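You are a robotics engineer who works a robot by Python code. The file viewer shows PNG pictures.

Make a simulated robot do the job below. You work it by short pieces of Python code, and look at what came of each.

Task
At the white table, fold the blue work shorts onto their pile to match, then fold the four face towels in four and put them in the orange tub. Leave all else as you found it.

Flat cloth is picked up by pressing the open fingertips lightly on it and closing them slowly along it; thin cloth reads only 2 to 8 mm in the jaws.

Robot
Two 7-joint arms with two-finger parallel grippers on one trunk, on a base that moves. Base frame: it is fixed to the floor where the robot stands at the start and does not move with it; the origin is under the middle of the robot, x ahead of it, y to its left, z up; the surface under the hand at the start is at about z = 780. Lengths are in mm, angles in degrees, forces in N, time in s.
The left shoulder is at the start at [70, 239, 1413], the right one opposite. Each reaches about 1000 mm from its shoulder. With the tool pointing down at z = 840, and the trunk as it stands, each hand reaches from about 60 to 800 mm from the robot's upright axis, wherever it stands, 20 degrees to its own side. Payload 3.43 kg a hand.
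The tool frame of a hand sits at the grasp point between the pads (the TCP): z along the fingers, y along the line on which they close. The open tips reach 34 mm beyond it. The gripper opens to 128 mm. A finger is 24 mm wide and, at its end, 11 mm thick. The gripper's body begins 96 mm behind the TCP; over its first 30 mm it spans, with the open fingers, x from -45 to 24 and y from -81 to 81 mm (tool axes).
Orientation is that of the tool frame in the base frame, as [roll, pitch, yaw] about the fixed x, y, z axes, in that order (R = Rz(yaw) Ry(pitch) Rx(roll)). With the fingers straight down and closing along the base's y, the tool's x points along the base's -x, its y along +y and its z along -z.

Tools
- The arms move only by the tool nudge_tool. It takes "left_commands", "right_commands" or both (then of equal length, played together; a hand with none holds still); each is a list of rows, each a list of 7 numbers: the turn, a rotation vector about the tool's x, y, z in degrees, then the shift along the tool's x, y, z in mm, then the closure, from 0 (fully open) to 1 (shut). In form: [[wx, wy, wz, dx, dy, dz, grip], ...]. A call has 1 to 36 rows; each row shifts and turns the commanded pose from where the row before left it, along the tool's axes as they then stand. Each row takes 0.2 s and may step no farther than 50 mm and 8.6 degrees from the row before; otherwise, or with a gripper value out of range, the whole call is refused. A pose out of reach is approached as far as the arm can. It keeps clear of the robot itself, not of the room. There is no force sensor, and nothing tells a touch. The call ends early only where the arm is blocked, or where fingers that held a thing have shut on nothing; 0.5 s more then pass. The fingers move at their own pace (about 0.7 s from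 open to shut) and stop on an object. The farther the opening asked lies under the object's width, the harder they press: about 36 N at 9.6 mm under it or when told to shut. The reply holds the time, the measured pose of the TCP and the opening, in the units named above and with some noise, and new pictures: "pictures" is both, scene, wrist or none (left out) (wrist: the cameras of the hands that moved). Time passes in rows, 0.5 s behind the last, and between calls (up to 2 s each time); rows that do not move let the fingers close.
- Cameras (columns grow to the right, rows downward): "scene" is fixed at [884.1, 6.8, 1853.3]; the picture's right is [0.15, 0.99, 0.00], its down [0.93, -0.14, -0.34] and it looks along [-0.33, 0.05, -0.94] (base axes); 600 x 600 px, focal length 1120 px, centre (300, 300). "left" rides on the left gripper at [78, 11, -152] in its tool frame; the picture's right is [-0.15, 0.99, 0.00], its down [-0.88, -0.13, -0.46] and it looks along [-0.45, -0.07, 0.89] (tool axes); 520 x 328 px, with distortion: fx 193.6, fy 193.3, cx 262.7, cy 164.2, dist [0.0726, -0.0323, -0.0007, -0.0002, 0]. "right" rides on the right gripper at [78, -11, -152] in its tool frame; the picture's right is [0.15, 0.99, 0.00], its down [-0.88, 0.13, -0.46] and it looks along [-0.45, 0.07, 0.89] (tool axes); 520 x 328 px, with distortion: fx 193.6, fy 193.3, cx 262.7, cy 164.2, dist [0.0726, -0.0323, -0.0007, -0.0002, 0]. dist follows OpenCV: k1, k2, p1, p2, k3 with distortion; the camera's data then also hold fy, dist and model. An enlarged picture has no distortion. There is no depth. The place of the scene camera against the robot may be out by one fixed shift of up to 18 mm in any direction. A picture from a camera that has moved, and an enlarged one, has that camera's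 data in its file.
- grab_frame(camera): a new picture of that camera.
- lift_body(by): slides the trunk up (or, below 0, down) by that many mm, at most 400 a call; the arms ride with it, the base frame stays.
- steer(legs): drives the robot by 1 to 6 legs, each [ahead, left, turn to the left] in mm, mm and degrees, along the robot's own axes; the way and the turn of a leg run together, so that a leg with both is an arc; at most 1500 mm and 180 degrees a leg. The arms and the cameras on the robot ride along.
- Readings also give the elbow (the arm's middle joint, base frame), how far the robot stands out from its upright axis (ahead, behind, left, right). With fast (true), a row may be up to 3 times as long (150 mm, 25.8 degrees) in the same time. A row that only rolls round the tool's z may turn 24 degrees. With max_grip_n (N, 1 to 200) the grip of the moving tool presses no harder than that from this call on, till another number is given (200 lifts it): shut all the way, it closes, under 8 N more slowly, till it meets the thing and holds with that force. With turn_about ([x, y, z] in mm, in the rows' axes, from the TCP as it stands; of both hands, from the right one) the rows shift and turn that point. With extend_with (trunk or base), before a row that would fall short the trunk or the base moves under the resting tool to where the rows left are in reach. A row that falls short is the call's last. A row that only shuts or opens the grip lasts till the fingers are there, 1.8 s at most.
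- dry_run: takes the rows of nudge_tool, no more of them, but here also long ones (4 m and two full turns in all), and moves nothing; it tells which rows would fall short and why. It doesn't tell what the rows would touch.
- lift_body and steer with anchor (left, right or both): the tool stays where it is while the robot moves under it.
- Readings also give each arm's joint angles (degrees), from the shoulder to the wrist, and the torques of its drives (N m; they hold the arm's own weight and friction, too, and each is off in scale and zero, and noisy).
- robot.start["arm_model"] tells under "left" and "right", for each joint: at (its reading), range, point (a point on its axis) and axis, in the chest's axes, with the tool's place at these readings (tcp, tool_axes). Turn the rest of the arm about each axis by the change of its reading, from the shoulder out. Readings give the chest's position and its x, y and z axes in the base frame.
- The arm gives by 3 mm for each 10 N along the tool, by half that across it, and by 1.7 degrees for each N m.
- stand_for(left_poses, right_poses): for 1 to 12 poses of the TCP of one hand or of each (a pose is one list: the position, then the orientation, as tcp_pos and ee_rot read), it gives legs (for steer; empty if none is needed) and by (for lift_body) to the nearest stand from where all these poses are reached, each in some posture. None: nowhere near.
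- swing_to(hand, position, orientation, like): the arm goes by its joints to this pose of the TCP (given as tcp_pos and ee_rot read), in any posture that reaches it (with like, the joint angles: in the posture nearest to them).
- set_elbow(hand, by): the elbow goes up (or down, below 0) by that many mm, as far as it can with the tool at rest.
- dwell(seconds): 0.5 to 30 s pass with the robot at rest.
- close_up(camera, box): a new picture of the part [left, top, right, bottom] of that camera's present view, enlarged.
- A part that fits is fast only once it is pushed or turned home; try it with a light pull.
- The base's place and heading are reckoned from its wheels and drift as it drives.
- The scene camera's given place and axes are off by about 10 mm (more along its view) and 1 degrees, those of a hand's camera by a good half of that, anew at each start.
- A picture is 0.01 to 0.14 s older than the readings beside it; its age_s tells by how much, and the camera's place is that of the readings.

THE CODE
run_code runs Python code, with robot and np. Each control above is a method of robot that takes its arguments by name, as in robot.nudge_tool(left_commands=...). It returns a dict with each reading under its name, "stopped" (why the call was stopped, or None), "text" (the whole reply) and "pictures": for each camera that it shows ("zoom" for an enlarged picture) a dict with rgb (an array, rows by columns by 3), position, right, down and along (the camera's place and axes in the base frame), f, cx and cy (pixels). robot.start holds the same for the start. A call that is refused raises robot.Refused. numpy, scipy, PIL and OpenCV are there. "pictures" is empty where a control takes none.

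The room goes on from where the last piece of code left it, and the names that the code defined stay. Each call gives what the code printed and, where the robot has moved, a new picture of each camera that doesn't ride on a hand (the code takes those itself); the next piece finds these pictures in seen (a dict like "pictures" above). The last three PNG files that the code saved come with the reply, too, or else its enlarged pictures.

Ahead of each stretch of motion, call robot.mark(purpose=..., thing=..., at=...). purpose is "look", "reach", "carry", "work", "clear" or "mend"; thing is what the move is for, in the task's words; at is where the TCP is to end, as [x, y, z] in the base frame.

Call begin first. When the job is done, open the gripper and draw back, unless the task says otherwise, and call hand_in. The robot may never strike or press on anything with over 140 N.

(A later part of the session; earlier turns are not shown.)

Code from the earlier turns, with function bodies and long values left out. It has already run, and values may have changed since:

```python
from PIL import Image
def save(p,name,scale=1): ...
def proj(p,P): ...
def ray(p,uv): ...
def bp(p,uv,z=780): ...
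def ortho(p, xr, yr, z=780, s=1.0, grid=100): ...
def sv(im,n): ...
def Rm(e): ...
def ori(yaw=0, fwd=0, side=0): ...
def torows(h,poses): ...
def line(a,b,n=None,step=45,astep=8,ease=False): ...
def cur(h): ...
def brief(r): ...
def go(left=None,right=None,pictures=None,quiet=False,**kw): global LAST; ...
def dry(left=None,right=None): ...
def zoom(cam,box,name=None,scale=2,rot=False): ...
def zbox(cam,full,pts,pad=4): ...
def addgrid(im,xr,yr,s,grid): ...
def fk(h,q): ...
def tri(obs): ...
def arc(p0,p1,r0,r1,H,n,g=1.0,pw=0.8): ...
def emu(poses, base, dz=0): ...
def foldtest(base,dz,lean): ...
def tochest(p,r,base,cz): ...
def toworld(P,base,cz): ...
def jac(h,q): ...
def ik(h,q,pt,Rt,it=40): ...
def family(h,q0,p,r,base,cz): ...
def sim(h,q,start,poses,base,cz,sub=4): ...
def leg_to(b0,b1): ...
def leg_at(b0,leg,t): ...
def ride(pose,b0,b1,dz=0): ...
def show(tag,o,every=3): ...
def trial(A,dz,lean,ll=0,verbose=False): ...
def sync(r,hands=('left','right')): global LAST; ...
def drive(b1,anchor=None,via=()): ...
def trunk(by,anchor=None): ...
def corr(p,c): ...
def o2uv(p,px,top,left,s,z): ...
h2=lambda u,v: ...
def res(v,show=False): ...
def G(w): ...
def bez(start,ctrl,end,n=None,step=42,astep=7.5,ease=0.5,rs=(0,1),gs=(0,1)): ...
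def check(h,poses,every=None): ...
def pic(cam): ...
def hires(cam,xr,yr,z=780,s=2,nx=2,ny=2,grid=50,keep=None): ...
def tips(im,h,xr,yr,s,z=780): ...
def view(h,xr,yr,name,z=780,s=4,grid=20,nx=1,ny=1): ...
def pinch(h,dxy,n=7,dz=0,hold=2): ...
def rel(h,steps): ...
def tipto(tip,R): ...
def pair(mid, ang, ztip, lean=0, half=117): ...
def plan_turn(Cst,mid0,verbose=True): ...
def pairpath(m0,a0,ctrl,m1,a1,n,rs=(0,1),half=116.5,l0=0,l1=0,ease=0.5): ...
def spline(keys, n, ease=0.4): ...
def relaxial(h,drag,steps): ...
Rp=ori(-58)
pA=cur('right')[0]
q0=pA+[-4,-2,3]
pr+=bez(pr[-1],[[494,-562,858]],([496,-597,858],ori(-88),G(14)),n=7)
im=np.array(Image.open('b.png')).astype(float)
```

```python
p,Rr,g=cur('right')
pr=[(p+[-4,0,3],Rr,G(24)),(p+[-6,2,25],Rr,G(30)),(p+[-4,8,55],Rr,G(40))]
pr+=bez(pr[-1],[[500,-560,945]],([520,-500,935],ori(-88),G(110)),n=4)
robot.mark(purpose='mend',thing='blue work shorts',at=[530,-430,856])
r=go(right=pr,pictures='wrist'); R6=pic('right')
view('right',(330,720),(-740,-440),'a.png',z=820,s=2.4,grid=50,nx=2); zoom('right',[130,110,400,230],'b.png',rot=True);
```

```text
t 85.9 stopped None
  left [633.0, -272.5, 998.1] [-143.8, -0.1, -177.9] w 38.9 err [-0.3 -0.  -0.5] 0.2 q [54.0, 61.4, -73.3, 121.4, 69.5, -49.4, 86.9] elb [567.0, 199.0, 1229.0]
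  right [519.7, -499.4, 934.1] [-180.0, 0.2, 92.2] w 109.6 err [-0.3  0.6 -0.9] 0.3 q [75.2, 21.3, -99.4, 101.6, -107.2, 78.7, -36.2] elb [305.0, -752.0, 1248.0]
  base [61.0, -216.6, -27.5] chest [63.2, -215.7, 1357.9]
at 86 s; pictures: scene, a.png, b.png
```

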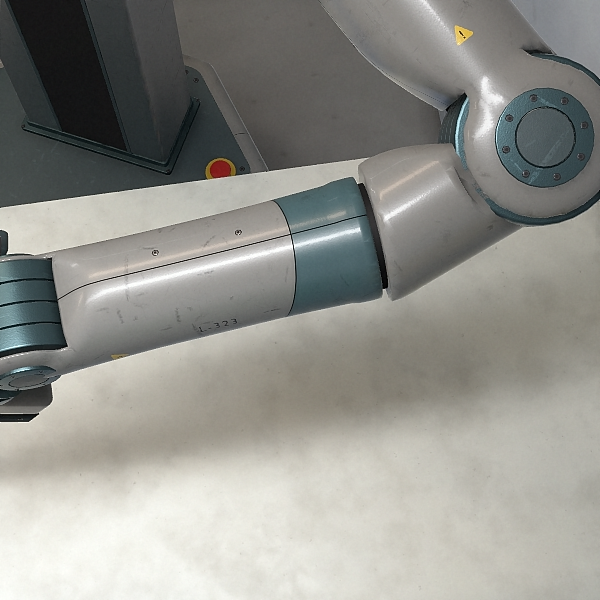

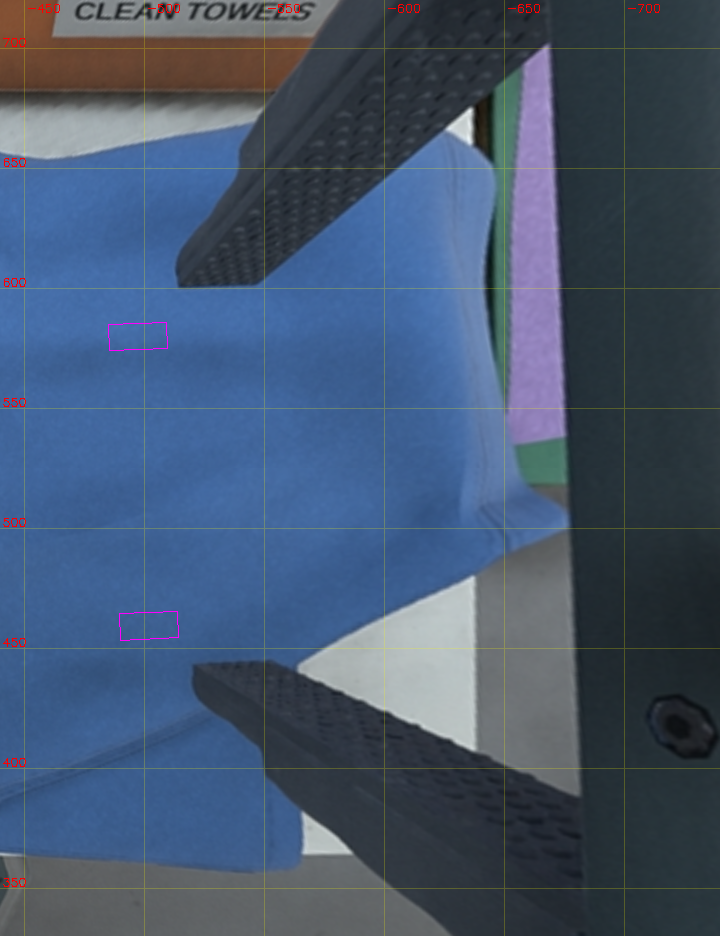

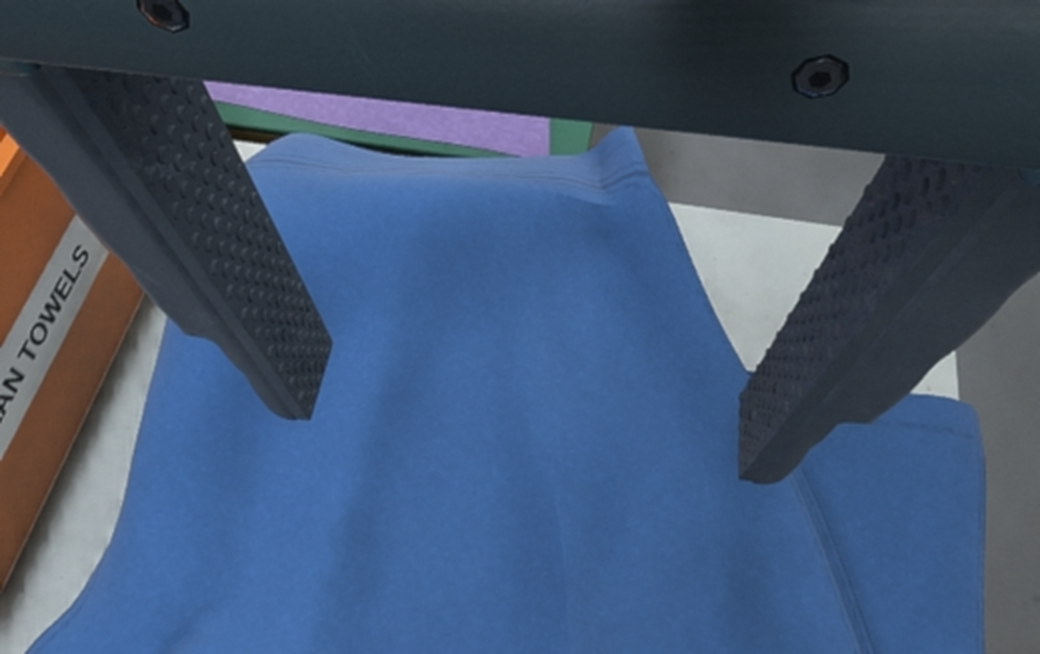

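```python
Rr=ori(-88)
pr=bez(cur('right'),[[530,-455,915]],([530,-450,862],Rr,G(120)),n=5)+[([530,-449,856],Rr,G(120))]
pr+=line(pr[-1],([529,-408,855],Rr,G(120)),n=5)
check('right',pr)
r=go(right=pr,pictures='wrist'); print(r['right_joint torques'])
view('right',(330,720),(-700,-400),'a.png',z=820,s=2.4,grid=50,nx=2); sv(hires('left',(400,720),(-740,-300),z=825,s=2,grid=50,nx=1,ny=2),'b.png')
```

```text
right rows 11 maxerr 0 elbow min [ 313. -743. 1187.] max [ 342. -674. 1241.] qend [  67.    9. -103.   92. -114.   76.  -31.]
t 88.6 stopped None
  left [633.1, -272.2, 997.9] [-143.8, -0.1, -177.8] w 38.9 err [-0.2  0.3 -0.7] 0.3 q [54.0, 61.4, -73.3, 121.3, 69.6, -49.4, 86.9] elb [567.0, 199.0, 1229.0]
  right [529.4, -409.2, 855.7] [179.9, 0.6, 92.2] w 120.4 err [ 0.4 -1.2  0.7] 0.6 q [67.6, 9.5, -102.5, 92.4, -114.1, 76.2, -31.0] elb [342.0, -674.0, 1189.0]
  base [61.0, -216.6, -27.5] chest [63.1, -215.2, 1358.0]
[23.15, -5.61, 7.75, 4.57, 0.55, -0.87, 0.1]
at 89 s; pictures: scene, a.png, b.png
```

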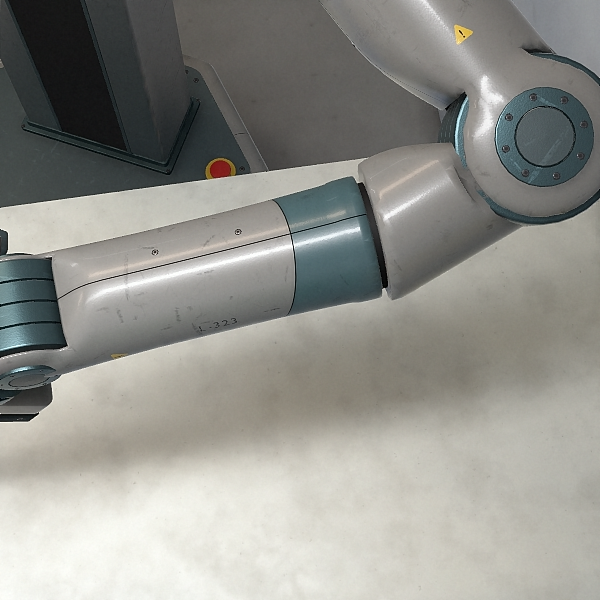

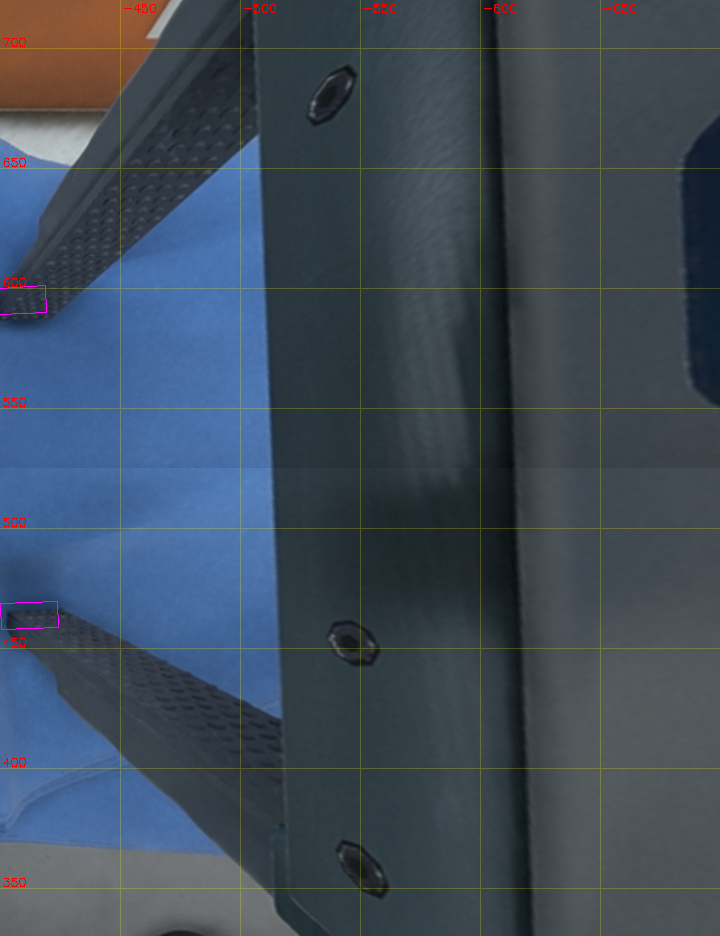

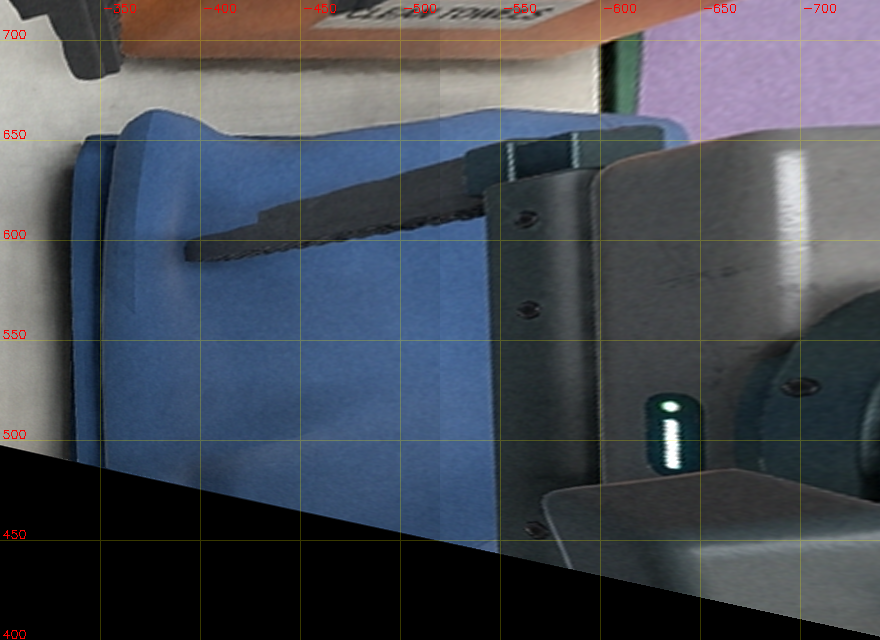

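```python
p,Rr,g=cur('right')
pr=[(p+[0,7,0],Rr,g),(p+[0,7,8],Rr,g)]
pr+=bez(pr[-1],[[529,-405,930],[520,-600,950]],([510,-680,930],ori(-88,-35),G(128)),n=12)
check('right',pr)
robot.mark(purpose='clear',thing='blue work shorts',at=[510,-680,930])
r=go(right=pr,pictures='wrist'); R7=pic('right'); save(R7,'a.png',2)
sv(np.hstack([hires('left',(330,720),(-700,-300),z=822,s=1.7,grid=50,nx=1,ny=2),hires('right',(330,720),(-700,-300),z=822,s=1.7,grid=50,nx=2,ny=1)]),'b.png')
```

```text
right rows 14 maxerr 0 elbow min [ 184. -825. 1185.] max [ 345. -669. 1224.] qend [ 65.  39. -82.  73. -70.  76. -93.]
t 91.9 stopped None
  left [632.7, -273.0, 998.2] [-143.8, -0.1, -177.9] w 38.9 err [-0.6 -0.5 -0.4] 0.2 q [54.0, 61.5, -73.3, 121.3, 69.6, -49.3, 86.9] elb [567.0, 199.0, 1229.0]
  right [510.0, -679.4, 929.4] [179.9, -35.1, 92.3] w 126.6 err [ 0.   0.6 -0.6] 0.3 q [64.2, 39.0, -81.0, 73.1, -71.1, 76.4, -93.6] elb [183.0, -822.9, 1209.0]
  base [61.0, -216.6, -27.4] chest [62.8, -216.7, 1357.9]
at 92 s; pictures: scene, a.png, b.png
```

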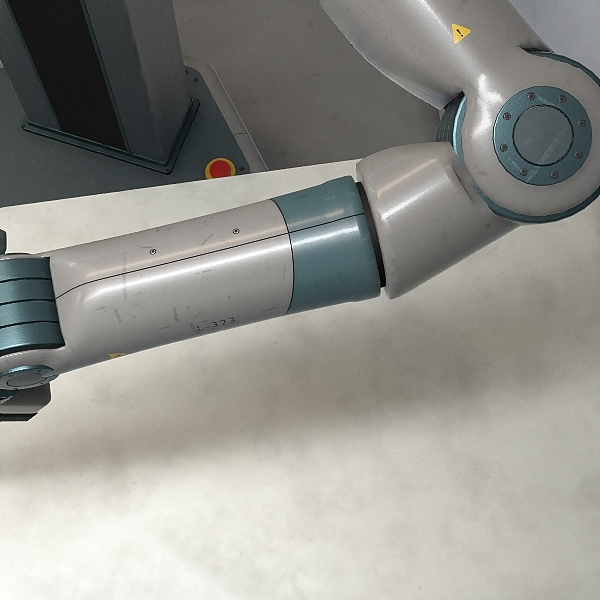

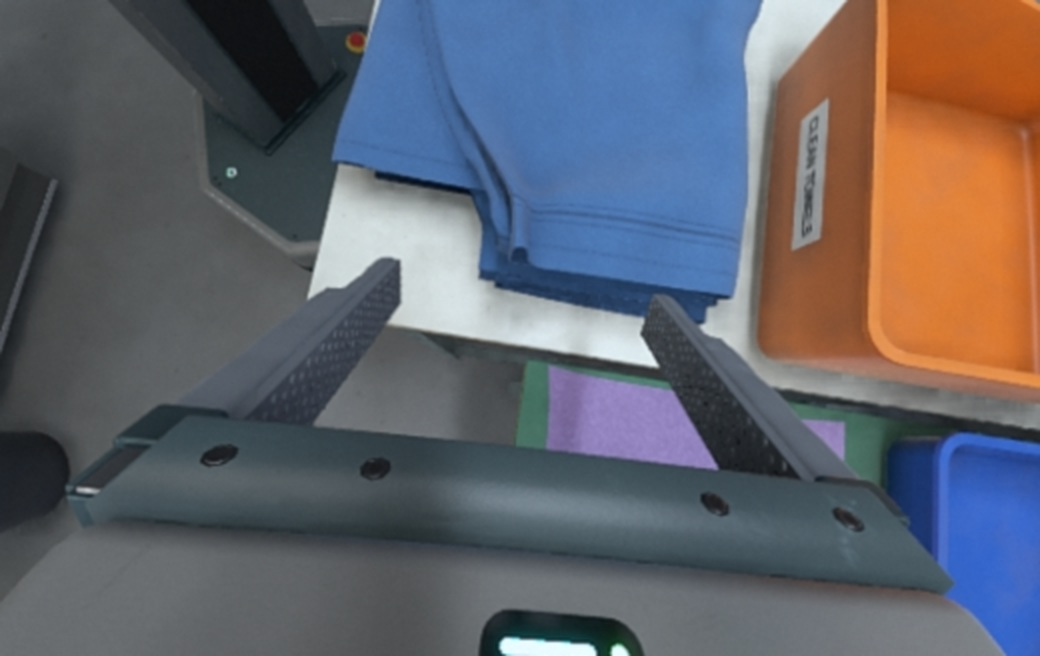

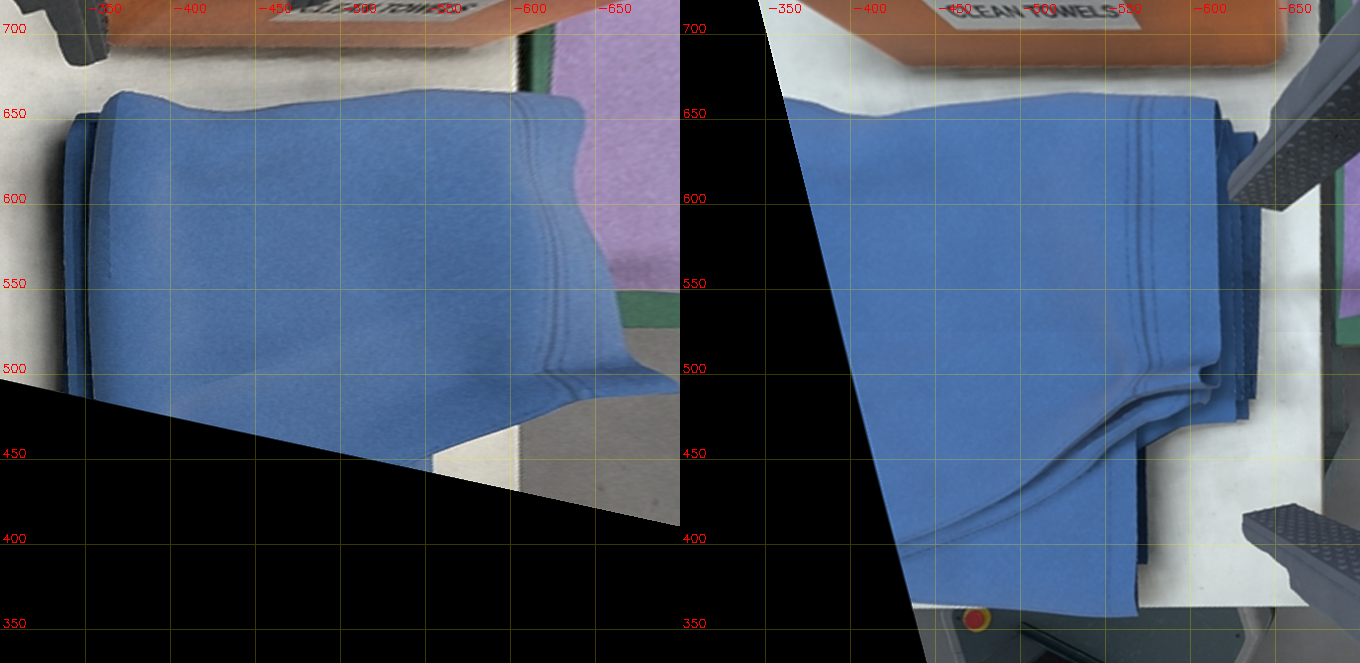

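```python
zoom('right',[215,70,385,165],'a.png'); im=np.array(Image.open('a.png')).astype(float); sv(np.clip((im-15)*1.5,0,255).astype(np.uint8),'a.png')
zoom('right',[225,85,295,150],'b.png'); im=np.array(Image.open('b.png')).astype(float); sv(np.clip((im-15)*1.5,0,255).astype(np.uint8),'b.png')
zoom('left',[130,0,310,140],'c.png',rot=True);
```

```text
at 92 s; pictures: a.png, b.png, c.png
```

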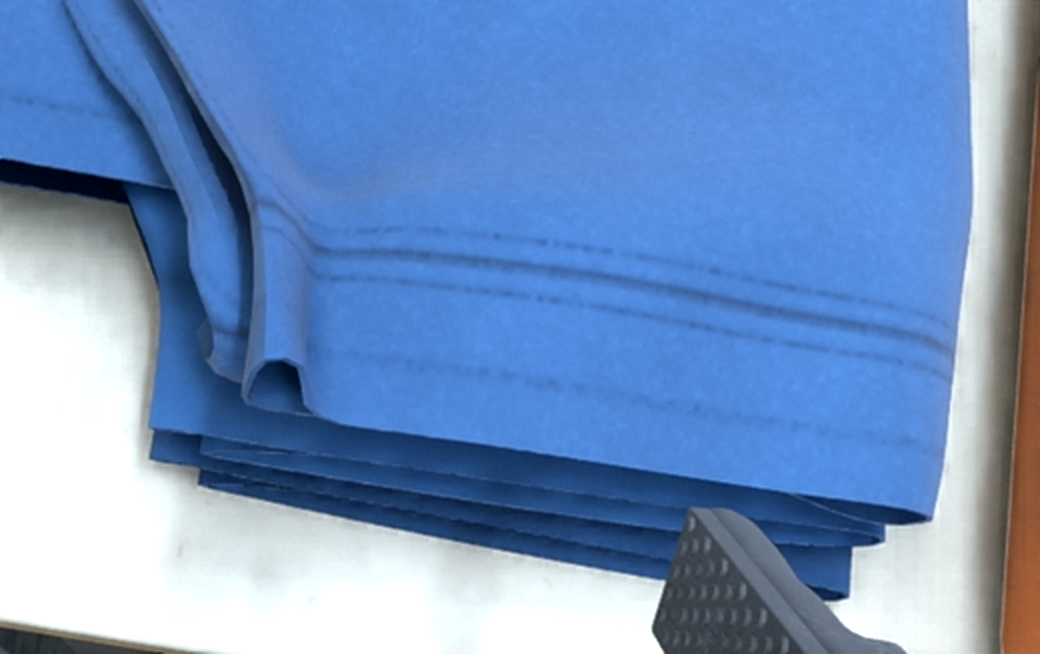

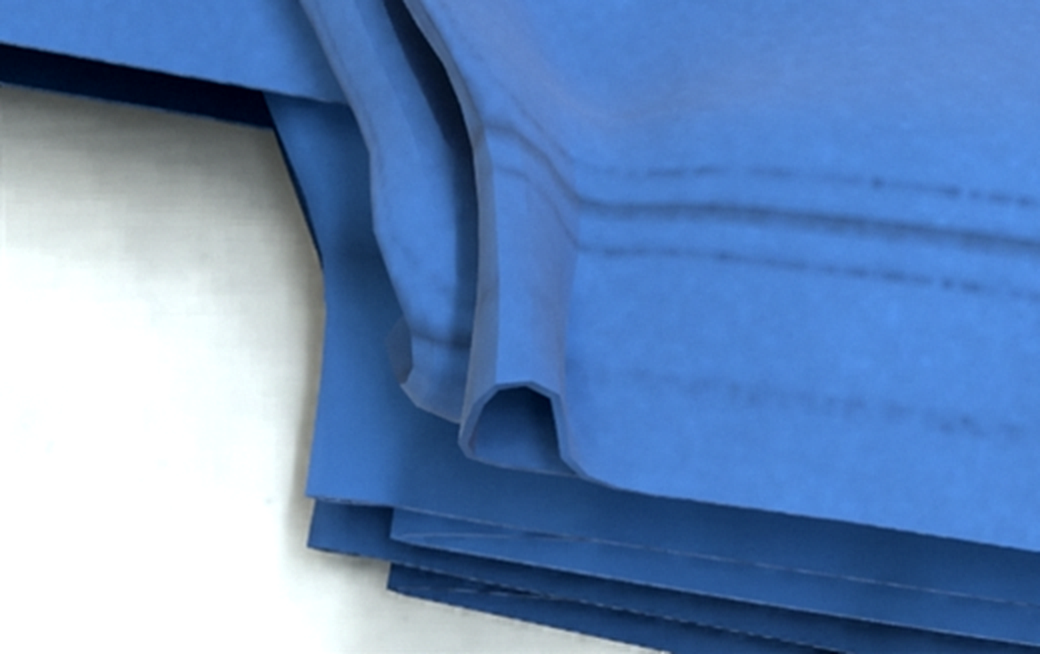

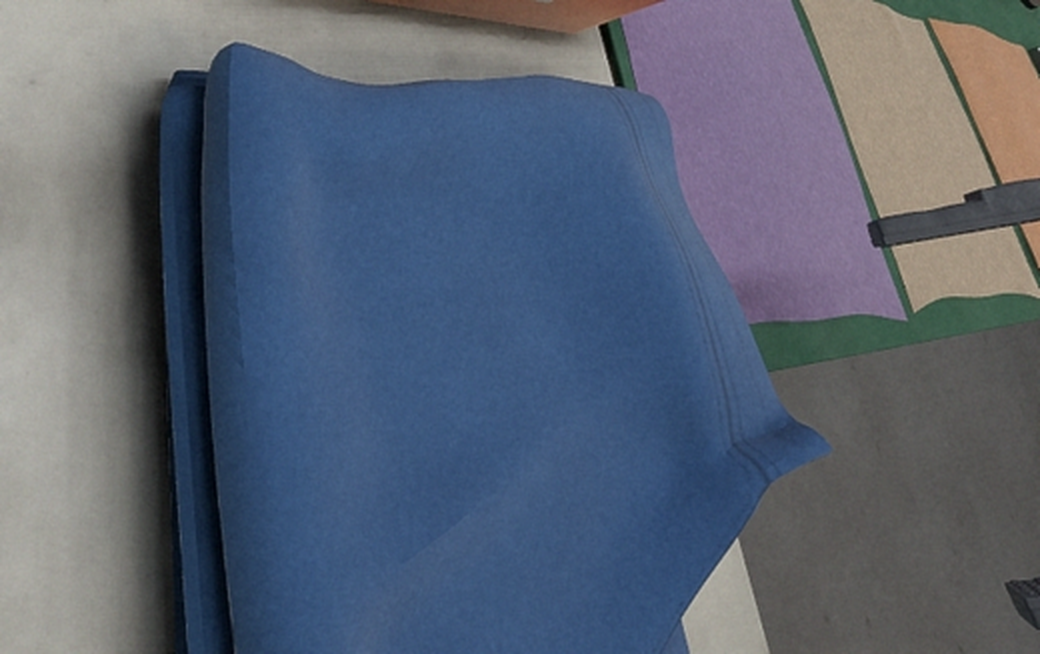

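```python
Rl=ori(-88,-35); g=G(90)
def ct(y,z,x=568): return (np.array([x,y-9.7,z+34.7]),Rl,g)
pr=bez(cur('right'),[[560,-600,925]],ct(-572,850),n=5)+[ct(-566,836),ct(-558,825),ct(-551,821.5),ct(-543,821),ct(-535,821),ct(-528,821)]
robot.mark(purpose='mend',thing='blue work shorts',at=pr[-1][0].tolist())
r=go(right=pr,pictures='wrist'); save(pic('right'),'a.png',2); zoom('left',[130,0,310,140],'c.png',rot=True);
```

```text
t 94.6 stopped None
  left [633.0, -272.5, 998.0] [-143.8, -0.1, -177.9] w 38.9 err [-0.3 -0.  -0.6] 0.2 q [53.9, 61.4, -73.3, 121.2, 69.5, -49.2, 86.8] elb [567.0, 199.0, 1230.0]
  right [568.5, -539.0, 856.2] [-179.8, -35.0, 92.0] w 90.5 err [ 0.5 -1.3  0.5] 0.2 q [60.2, 23.8, -84.8, 67.8, -76.5, 66.9, -86.1] elb [259.0, -748.0, 1160.0]
  base [61.0, -216.6, -27.5] chest [63.0, -216.0, 1359.1]
at 95 s; pictures: scene, a.png, c.png
```

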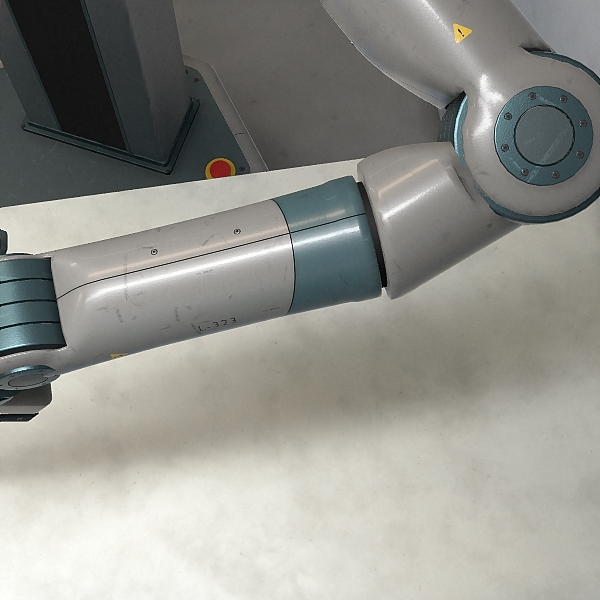

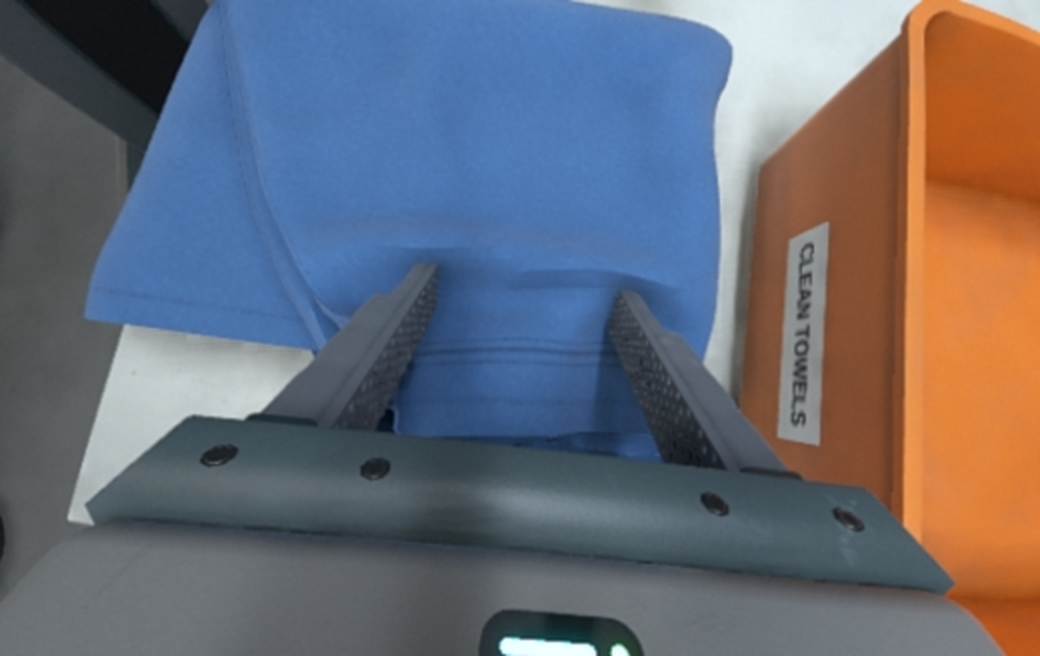

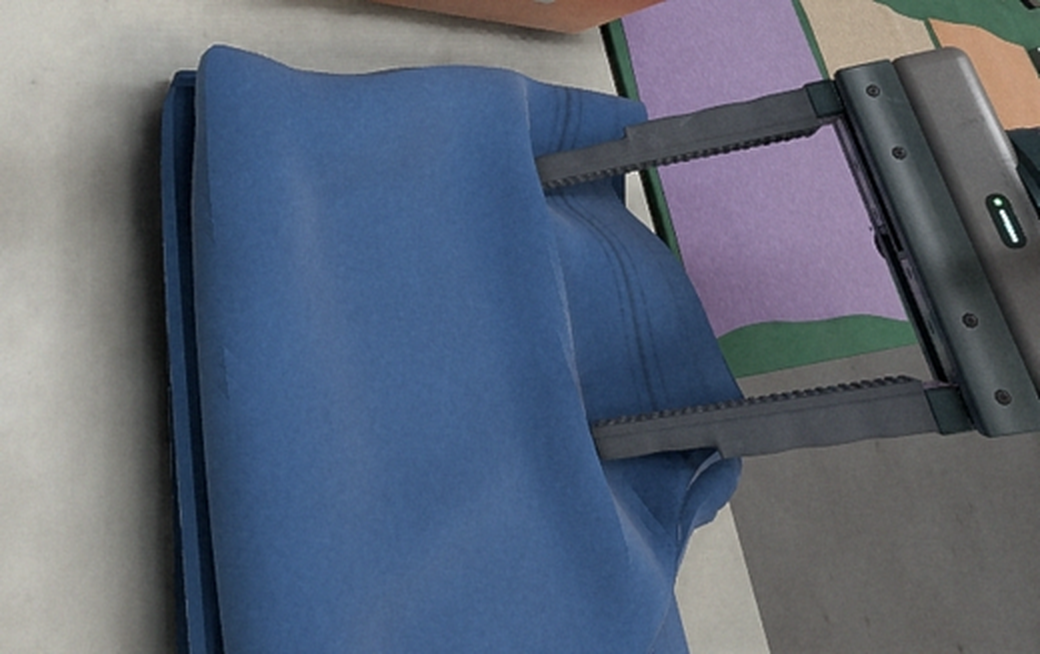

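```python
zoom('right',[150,140,370,240],'a.png'); im=np.array(Image.open('a.png')).astype(float); sv(np.clip((im-15)*1.5,0,255).astype(np.uint8),'a.png')
```

```text
at 95 s; pictures: a.png
```

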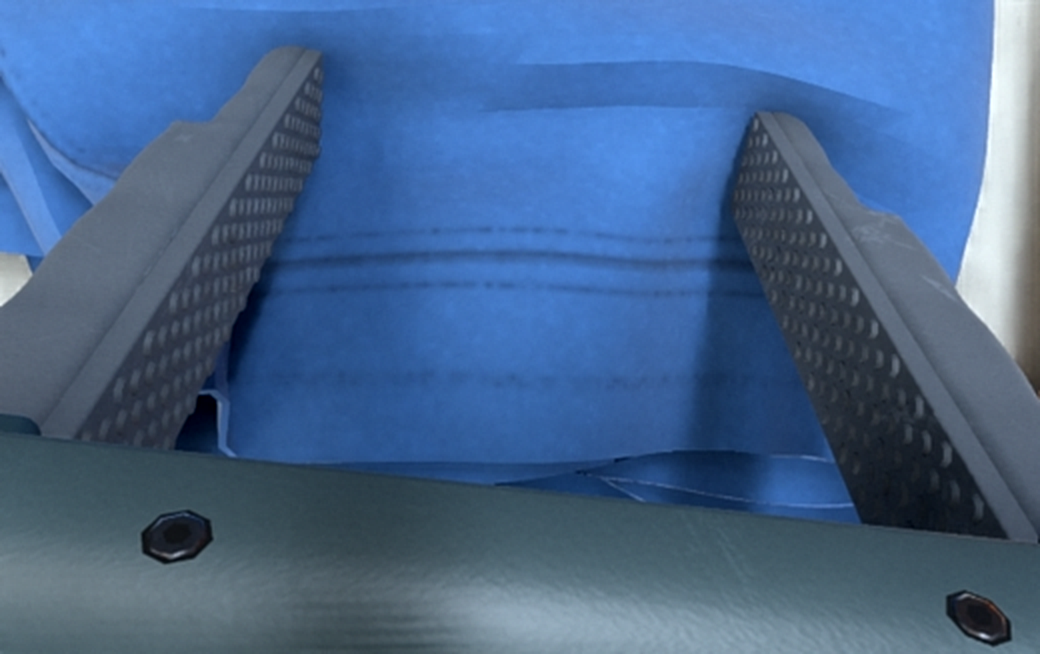

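```python
pr=[ct(-524,819.5),ct(-517,819),ct(-510,819),ct(-504,819)]
r=go(right=pr,pictures='wrist'); zoom('right',[130,130,390,240],'a.png'); im=np.array(Image.open('a.png')).astype(float); sv(np.clip((im-15)*1.5,0,255).astype(np.uint8),'a.png'); zoom('left',[130,0,310,140],'c.png',rot=True);
```

```text
t 96.0 stopped None
  left [632.9, -272.6, 998.1] [-143.8, -0.1, -177.9] w 38.9 err [-0.4 -0.1 -0.5] 0.2 q [53.9, 61.4, -73.3, 121.2, 69.5, -49.2, 86.8] elb [567.0, 199.0, 1230.0]
  right [568.5, -515.1, 855.3] [-179.8, -34.8, 91.9] w 90.5 err [ 0.5 -1.4  1.6] 0.3 q [59.9, 22.8, -85.5, 70.1, -78.0, 65.3, -82.7] elb [263.0, -742.0, 1157.0]
  base [61.0, -216.6, -27.4] chest [62.8, -216.1, 1359.1]
at 97 s; pictures: scene, a.png, c.png
```

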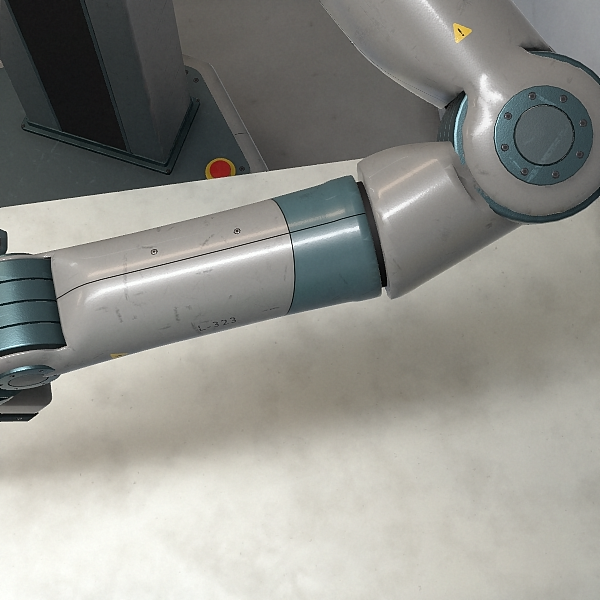

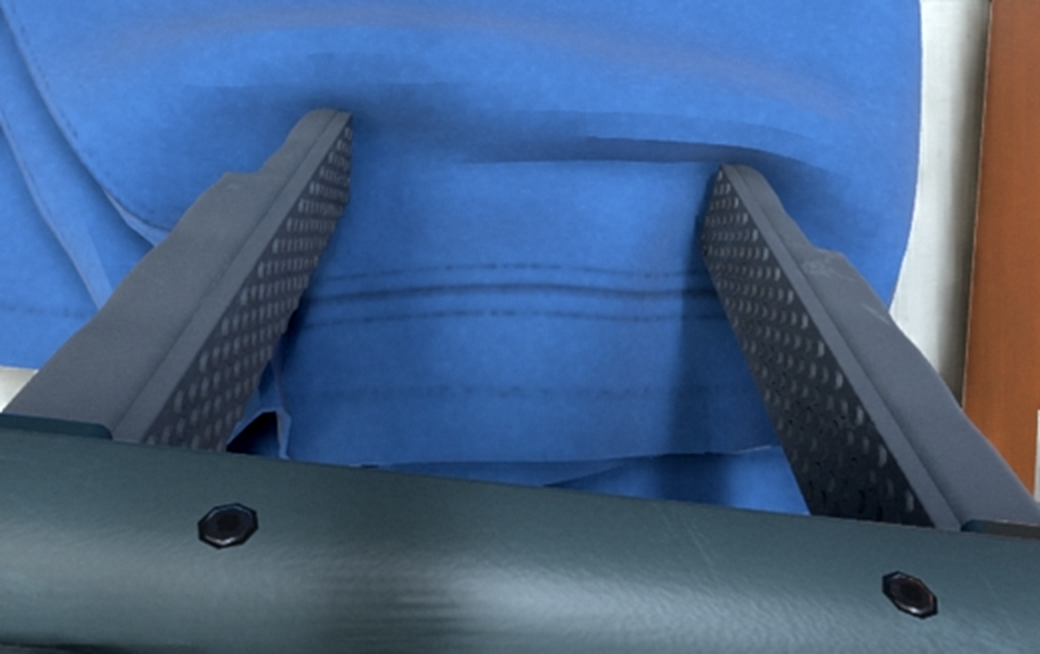

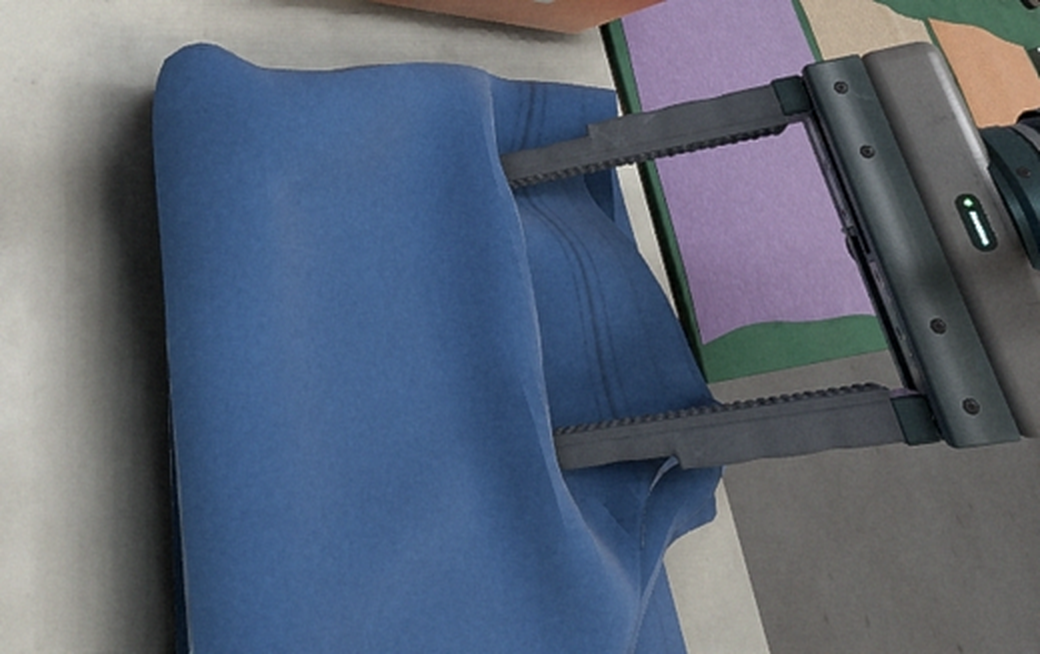

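```python
p,Rr,g=cur('right')
pr=[(p+[0,0,8],Rr,g),(p+[-4,-14,35],Rr,g)]+bez((p+[-4,-14,35],Rr,g),[],([545,-640,925],Rl,G(110)),n=4)
r=go(right=pr,pictures='wrist'); R8=pic('right'); save(R8,'b.png',2); zoom('right',[170,50,370,165],'a.png'); im=np.array(Image.open('a.png')).astype(float); sv(np.clip((im-15)*1.5,0,255).astype(np.uint8),'a.png'); zoom('left',[130,0,310,140],'c.png',rot=True);
```

```text
t 98.7 stopped None
  left [633.0, -272.6, 998.0] [-143.8, -0.1, -177.8] w 38.9 err [-0.3 -0.1 -0.6] 0.3 q [53.8, 61.4, -73.3, 121.2, 69.5, -49.2, 86.8] elb [567.0, 199.0, 1230.0]
  right [544.8, -640.1, 924.6] [-179.8, -34.8, 91.9] w 109.9 err [-0.2 -0.1 -0.4] 0.3 q [65.2, 33.4, -82.7, 70.4, -71.6, 74.6, -90.7] elb [220.0, -802.0, 1206.0]
  base [61.0, -216.6, -27.4] chest [63.2, -216.3, 1359.4]
at 99 s; pictures: scene, b.png, a.png, c.png
```

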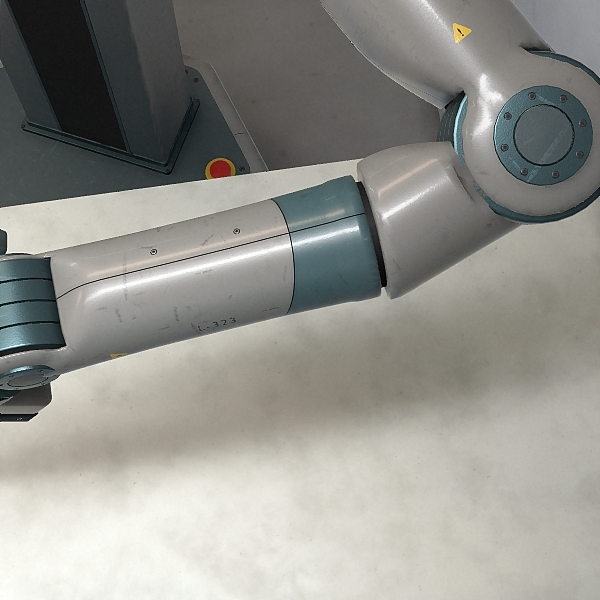

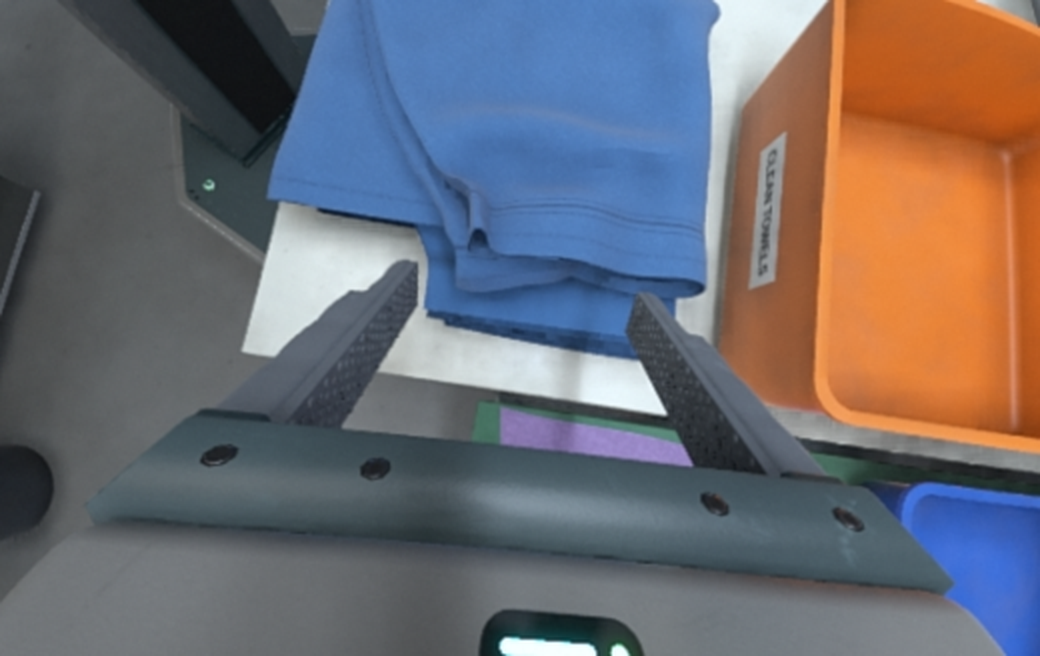

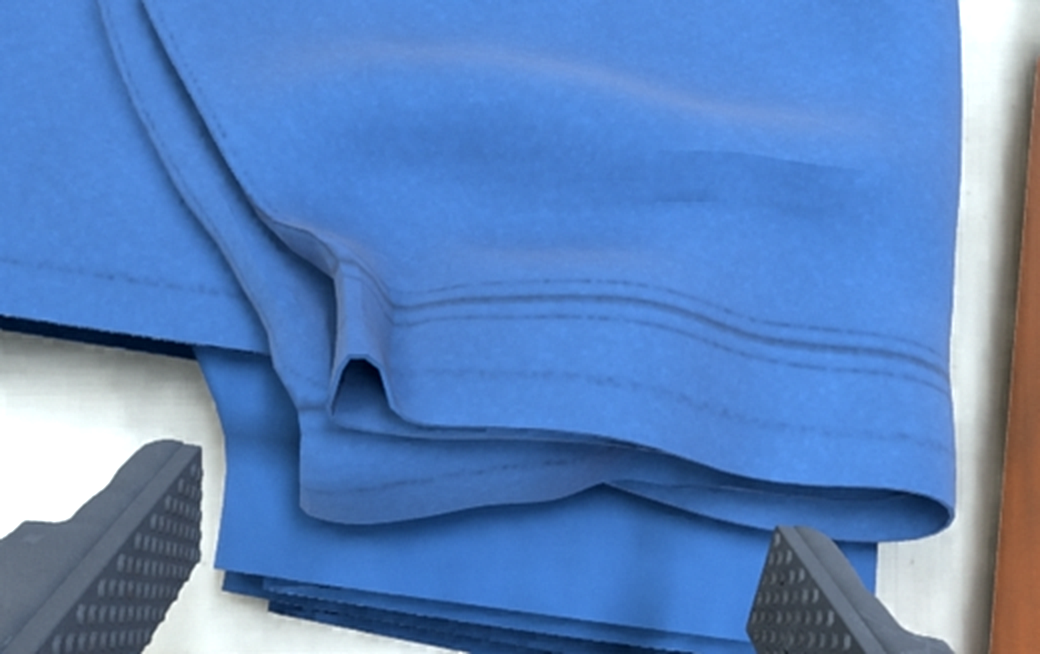

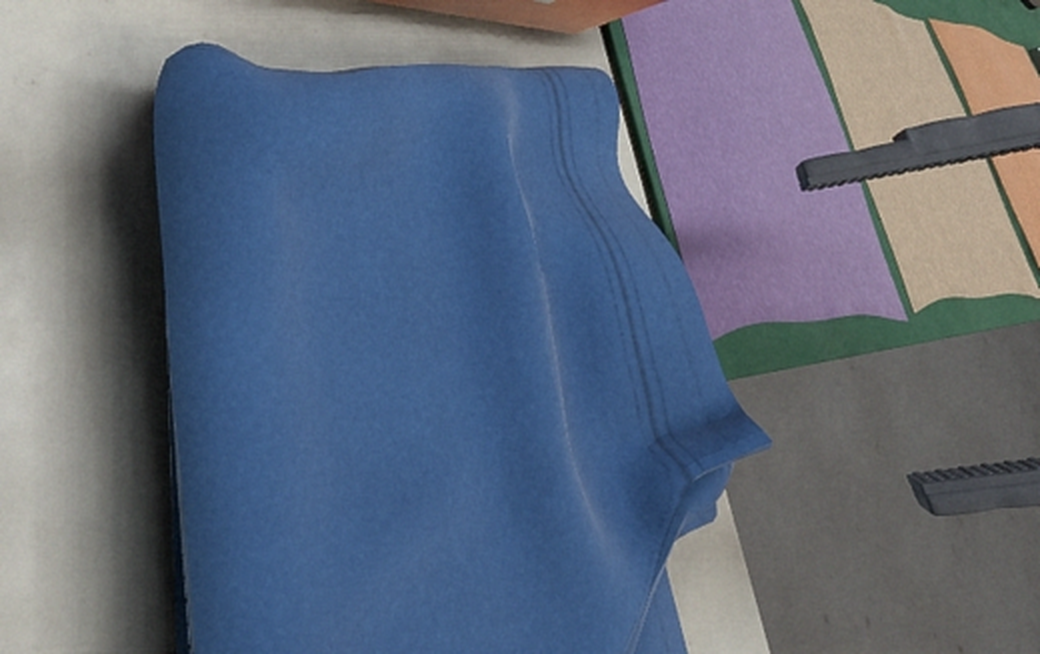

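```python
Ru=ori(-88)
def cu(x,y,z,w): return (np.array([x,y,z+34.]),Ru,G(w))
pr=bez(cur('right'),[[565,-590,920]],cu(568,-566,858,83),n=6)+[cu(568,-564,845,83),cu(568,-561,832,83),cu(568,-559,823,83)]
pr+=[cu(567,-563,821.5,87),cu(565,-571,820.5,91),cu(563,-580,819,95),cu(561,-589,817,99),cu(561,-597,815.5,99),cu(561,-600,815,99)]
check('right',pr)
robot.mark(purpose='mend',thing='blue work shorts',at=pr[-1][0].tolist())
r=go(right=pr,pictures='wrist'); zoom('right',[130,90,390,240],'a.png'); im=np.array(Image.open('a.png')).astype(float); sv(np.clip((im-15)*1.5,0,255).astype(np.uint8),'a.png'); zoom('left',[130,0,310,140],'c.png',rot=True);
```

```text
right rows 15 maxerr 0 elbow min [ 225. -802. 1211.] max [ 305. -738. 1234.] qend [  70.   23. -101.   81. -107.   69.  -56.]
t 102.1 stopped None
  left [632.7, -271.5, 998.2] [-143.8, -0.1, -177.9] w 38.9 err [-0.6  1.  -0.4] 0.2 q [53.8, 61.3, -73.3, 121.1, 69.5, -49.2, 86.8] elb [567.0, 199.0, 1230.0]
  right [562.4, -595.5, 852.9] [-179.7, -0.4, 91.9] w 98.3 err [1.4 4.5 3.9] 0.5 q [69.9, 22.7, -100.2, 81.0, -106.0, 69.9, -56.4] elb [287.0, -754.0, 1215.0]
  base [61.0, -216.5, -27.4] chest [62.4, -214.2, 1359.5]
at 102 s; pictures: scene, a.png, c.png
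```

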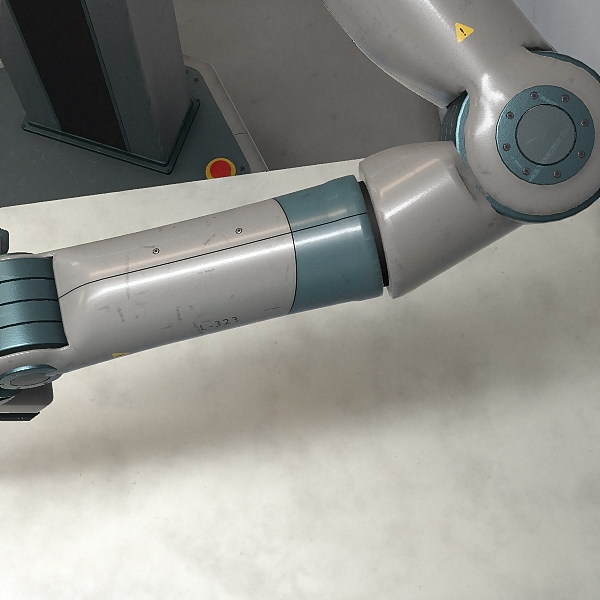

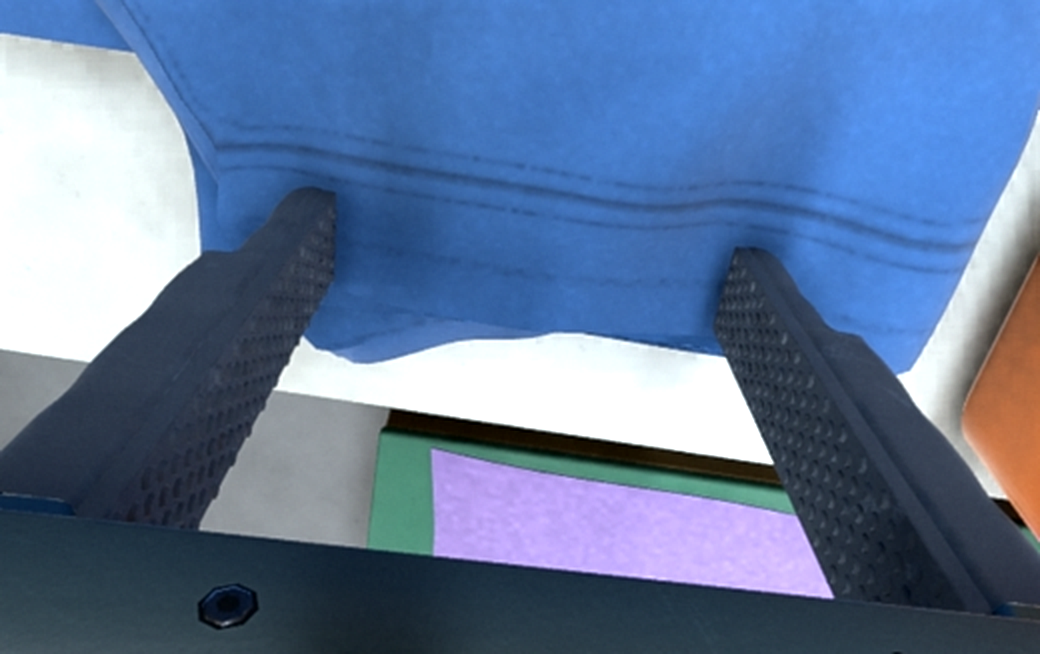

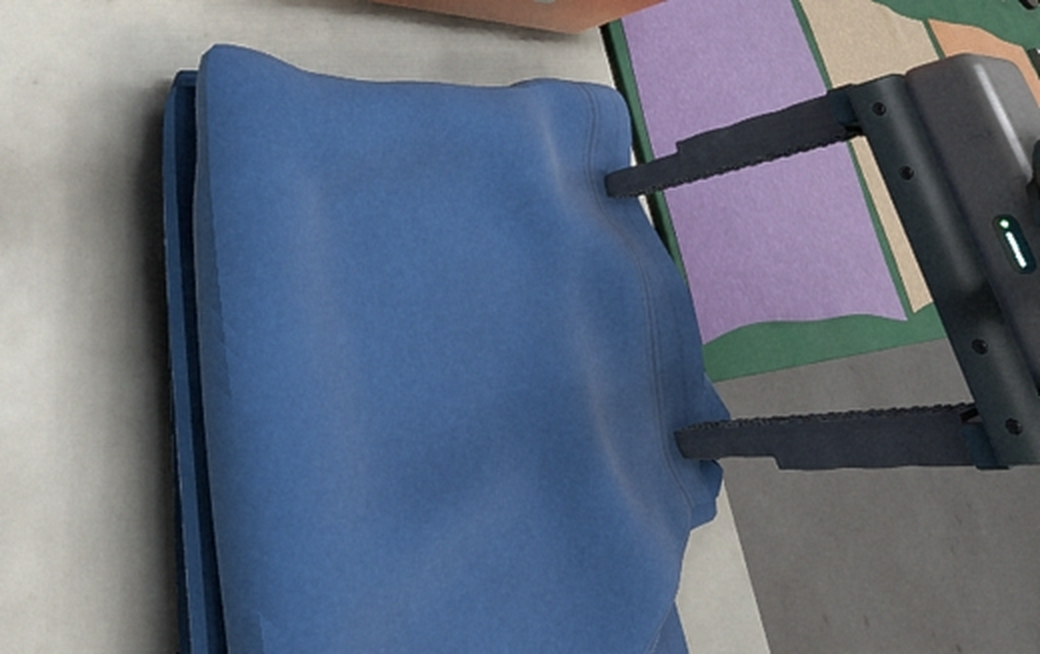

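```python
p,Rr,g=cur('right')
pr=[(p+[0,3,8],Rr,g),(p+[0,3,25],Rr,g)]+bez((p+[0,3,25],Rr,g),[[550,-610,910]],([525,-685,925],Rl,G(110)),n=7)
robot.mark(purpose='clear',thing='blue work shorts',at=[525,-685,925])
r=go(right=pr,pictures='wrist'); R8=pic('right'); zoom('right',[190,50,390,175],'a.png'); im=np.array(Image.open('a.png')).astype(float); sv(np.clip((im-15)*1.5,0,255).astype(np.uint8),'a.png'); zoom('left',[130,0,310,140],'c.png',rot=True)
sv(np.hstack([hires('left',(330,720),(-700,-300),z=822,s=1.7,grid=50,nx=1,ny=2),hires('right',(330,720),(-700,-300),z=822,s=1.7,grid=50,nx=2,ny=1)]),'b.png')
```

```text
t 104.4 stopped None
  left [632.8, -272.8, 998.2] [-143.8, -0.1, -177.8] w 38.9 err [-0.5 -0.3 -0.4] 0.3 q [53.8, 61.5, -73.3, 121.3, 69.5, -49.2, 86.8] elb [567.0, 199.0, 1230.0]
  right [524.9, -685.0, 924.2] [-180.0, -35.1, 92.0] w 108.5 err [-0.1  0.  -0.8] 0.1 q [65.4, 36.7, -82.9, 68.2, -69.4, 76.4, -96.1] elb [200.0, -816.0, 1212.0]
  base [61.0, -216.5, -27.4] chest [63.0, -216.7, 1359.4]
at 104 s; pictures: scene, a.png, c.png, b.png
```

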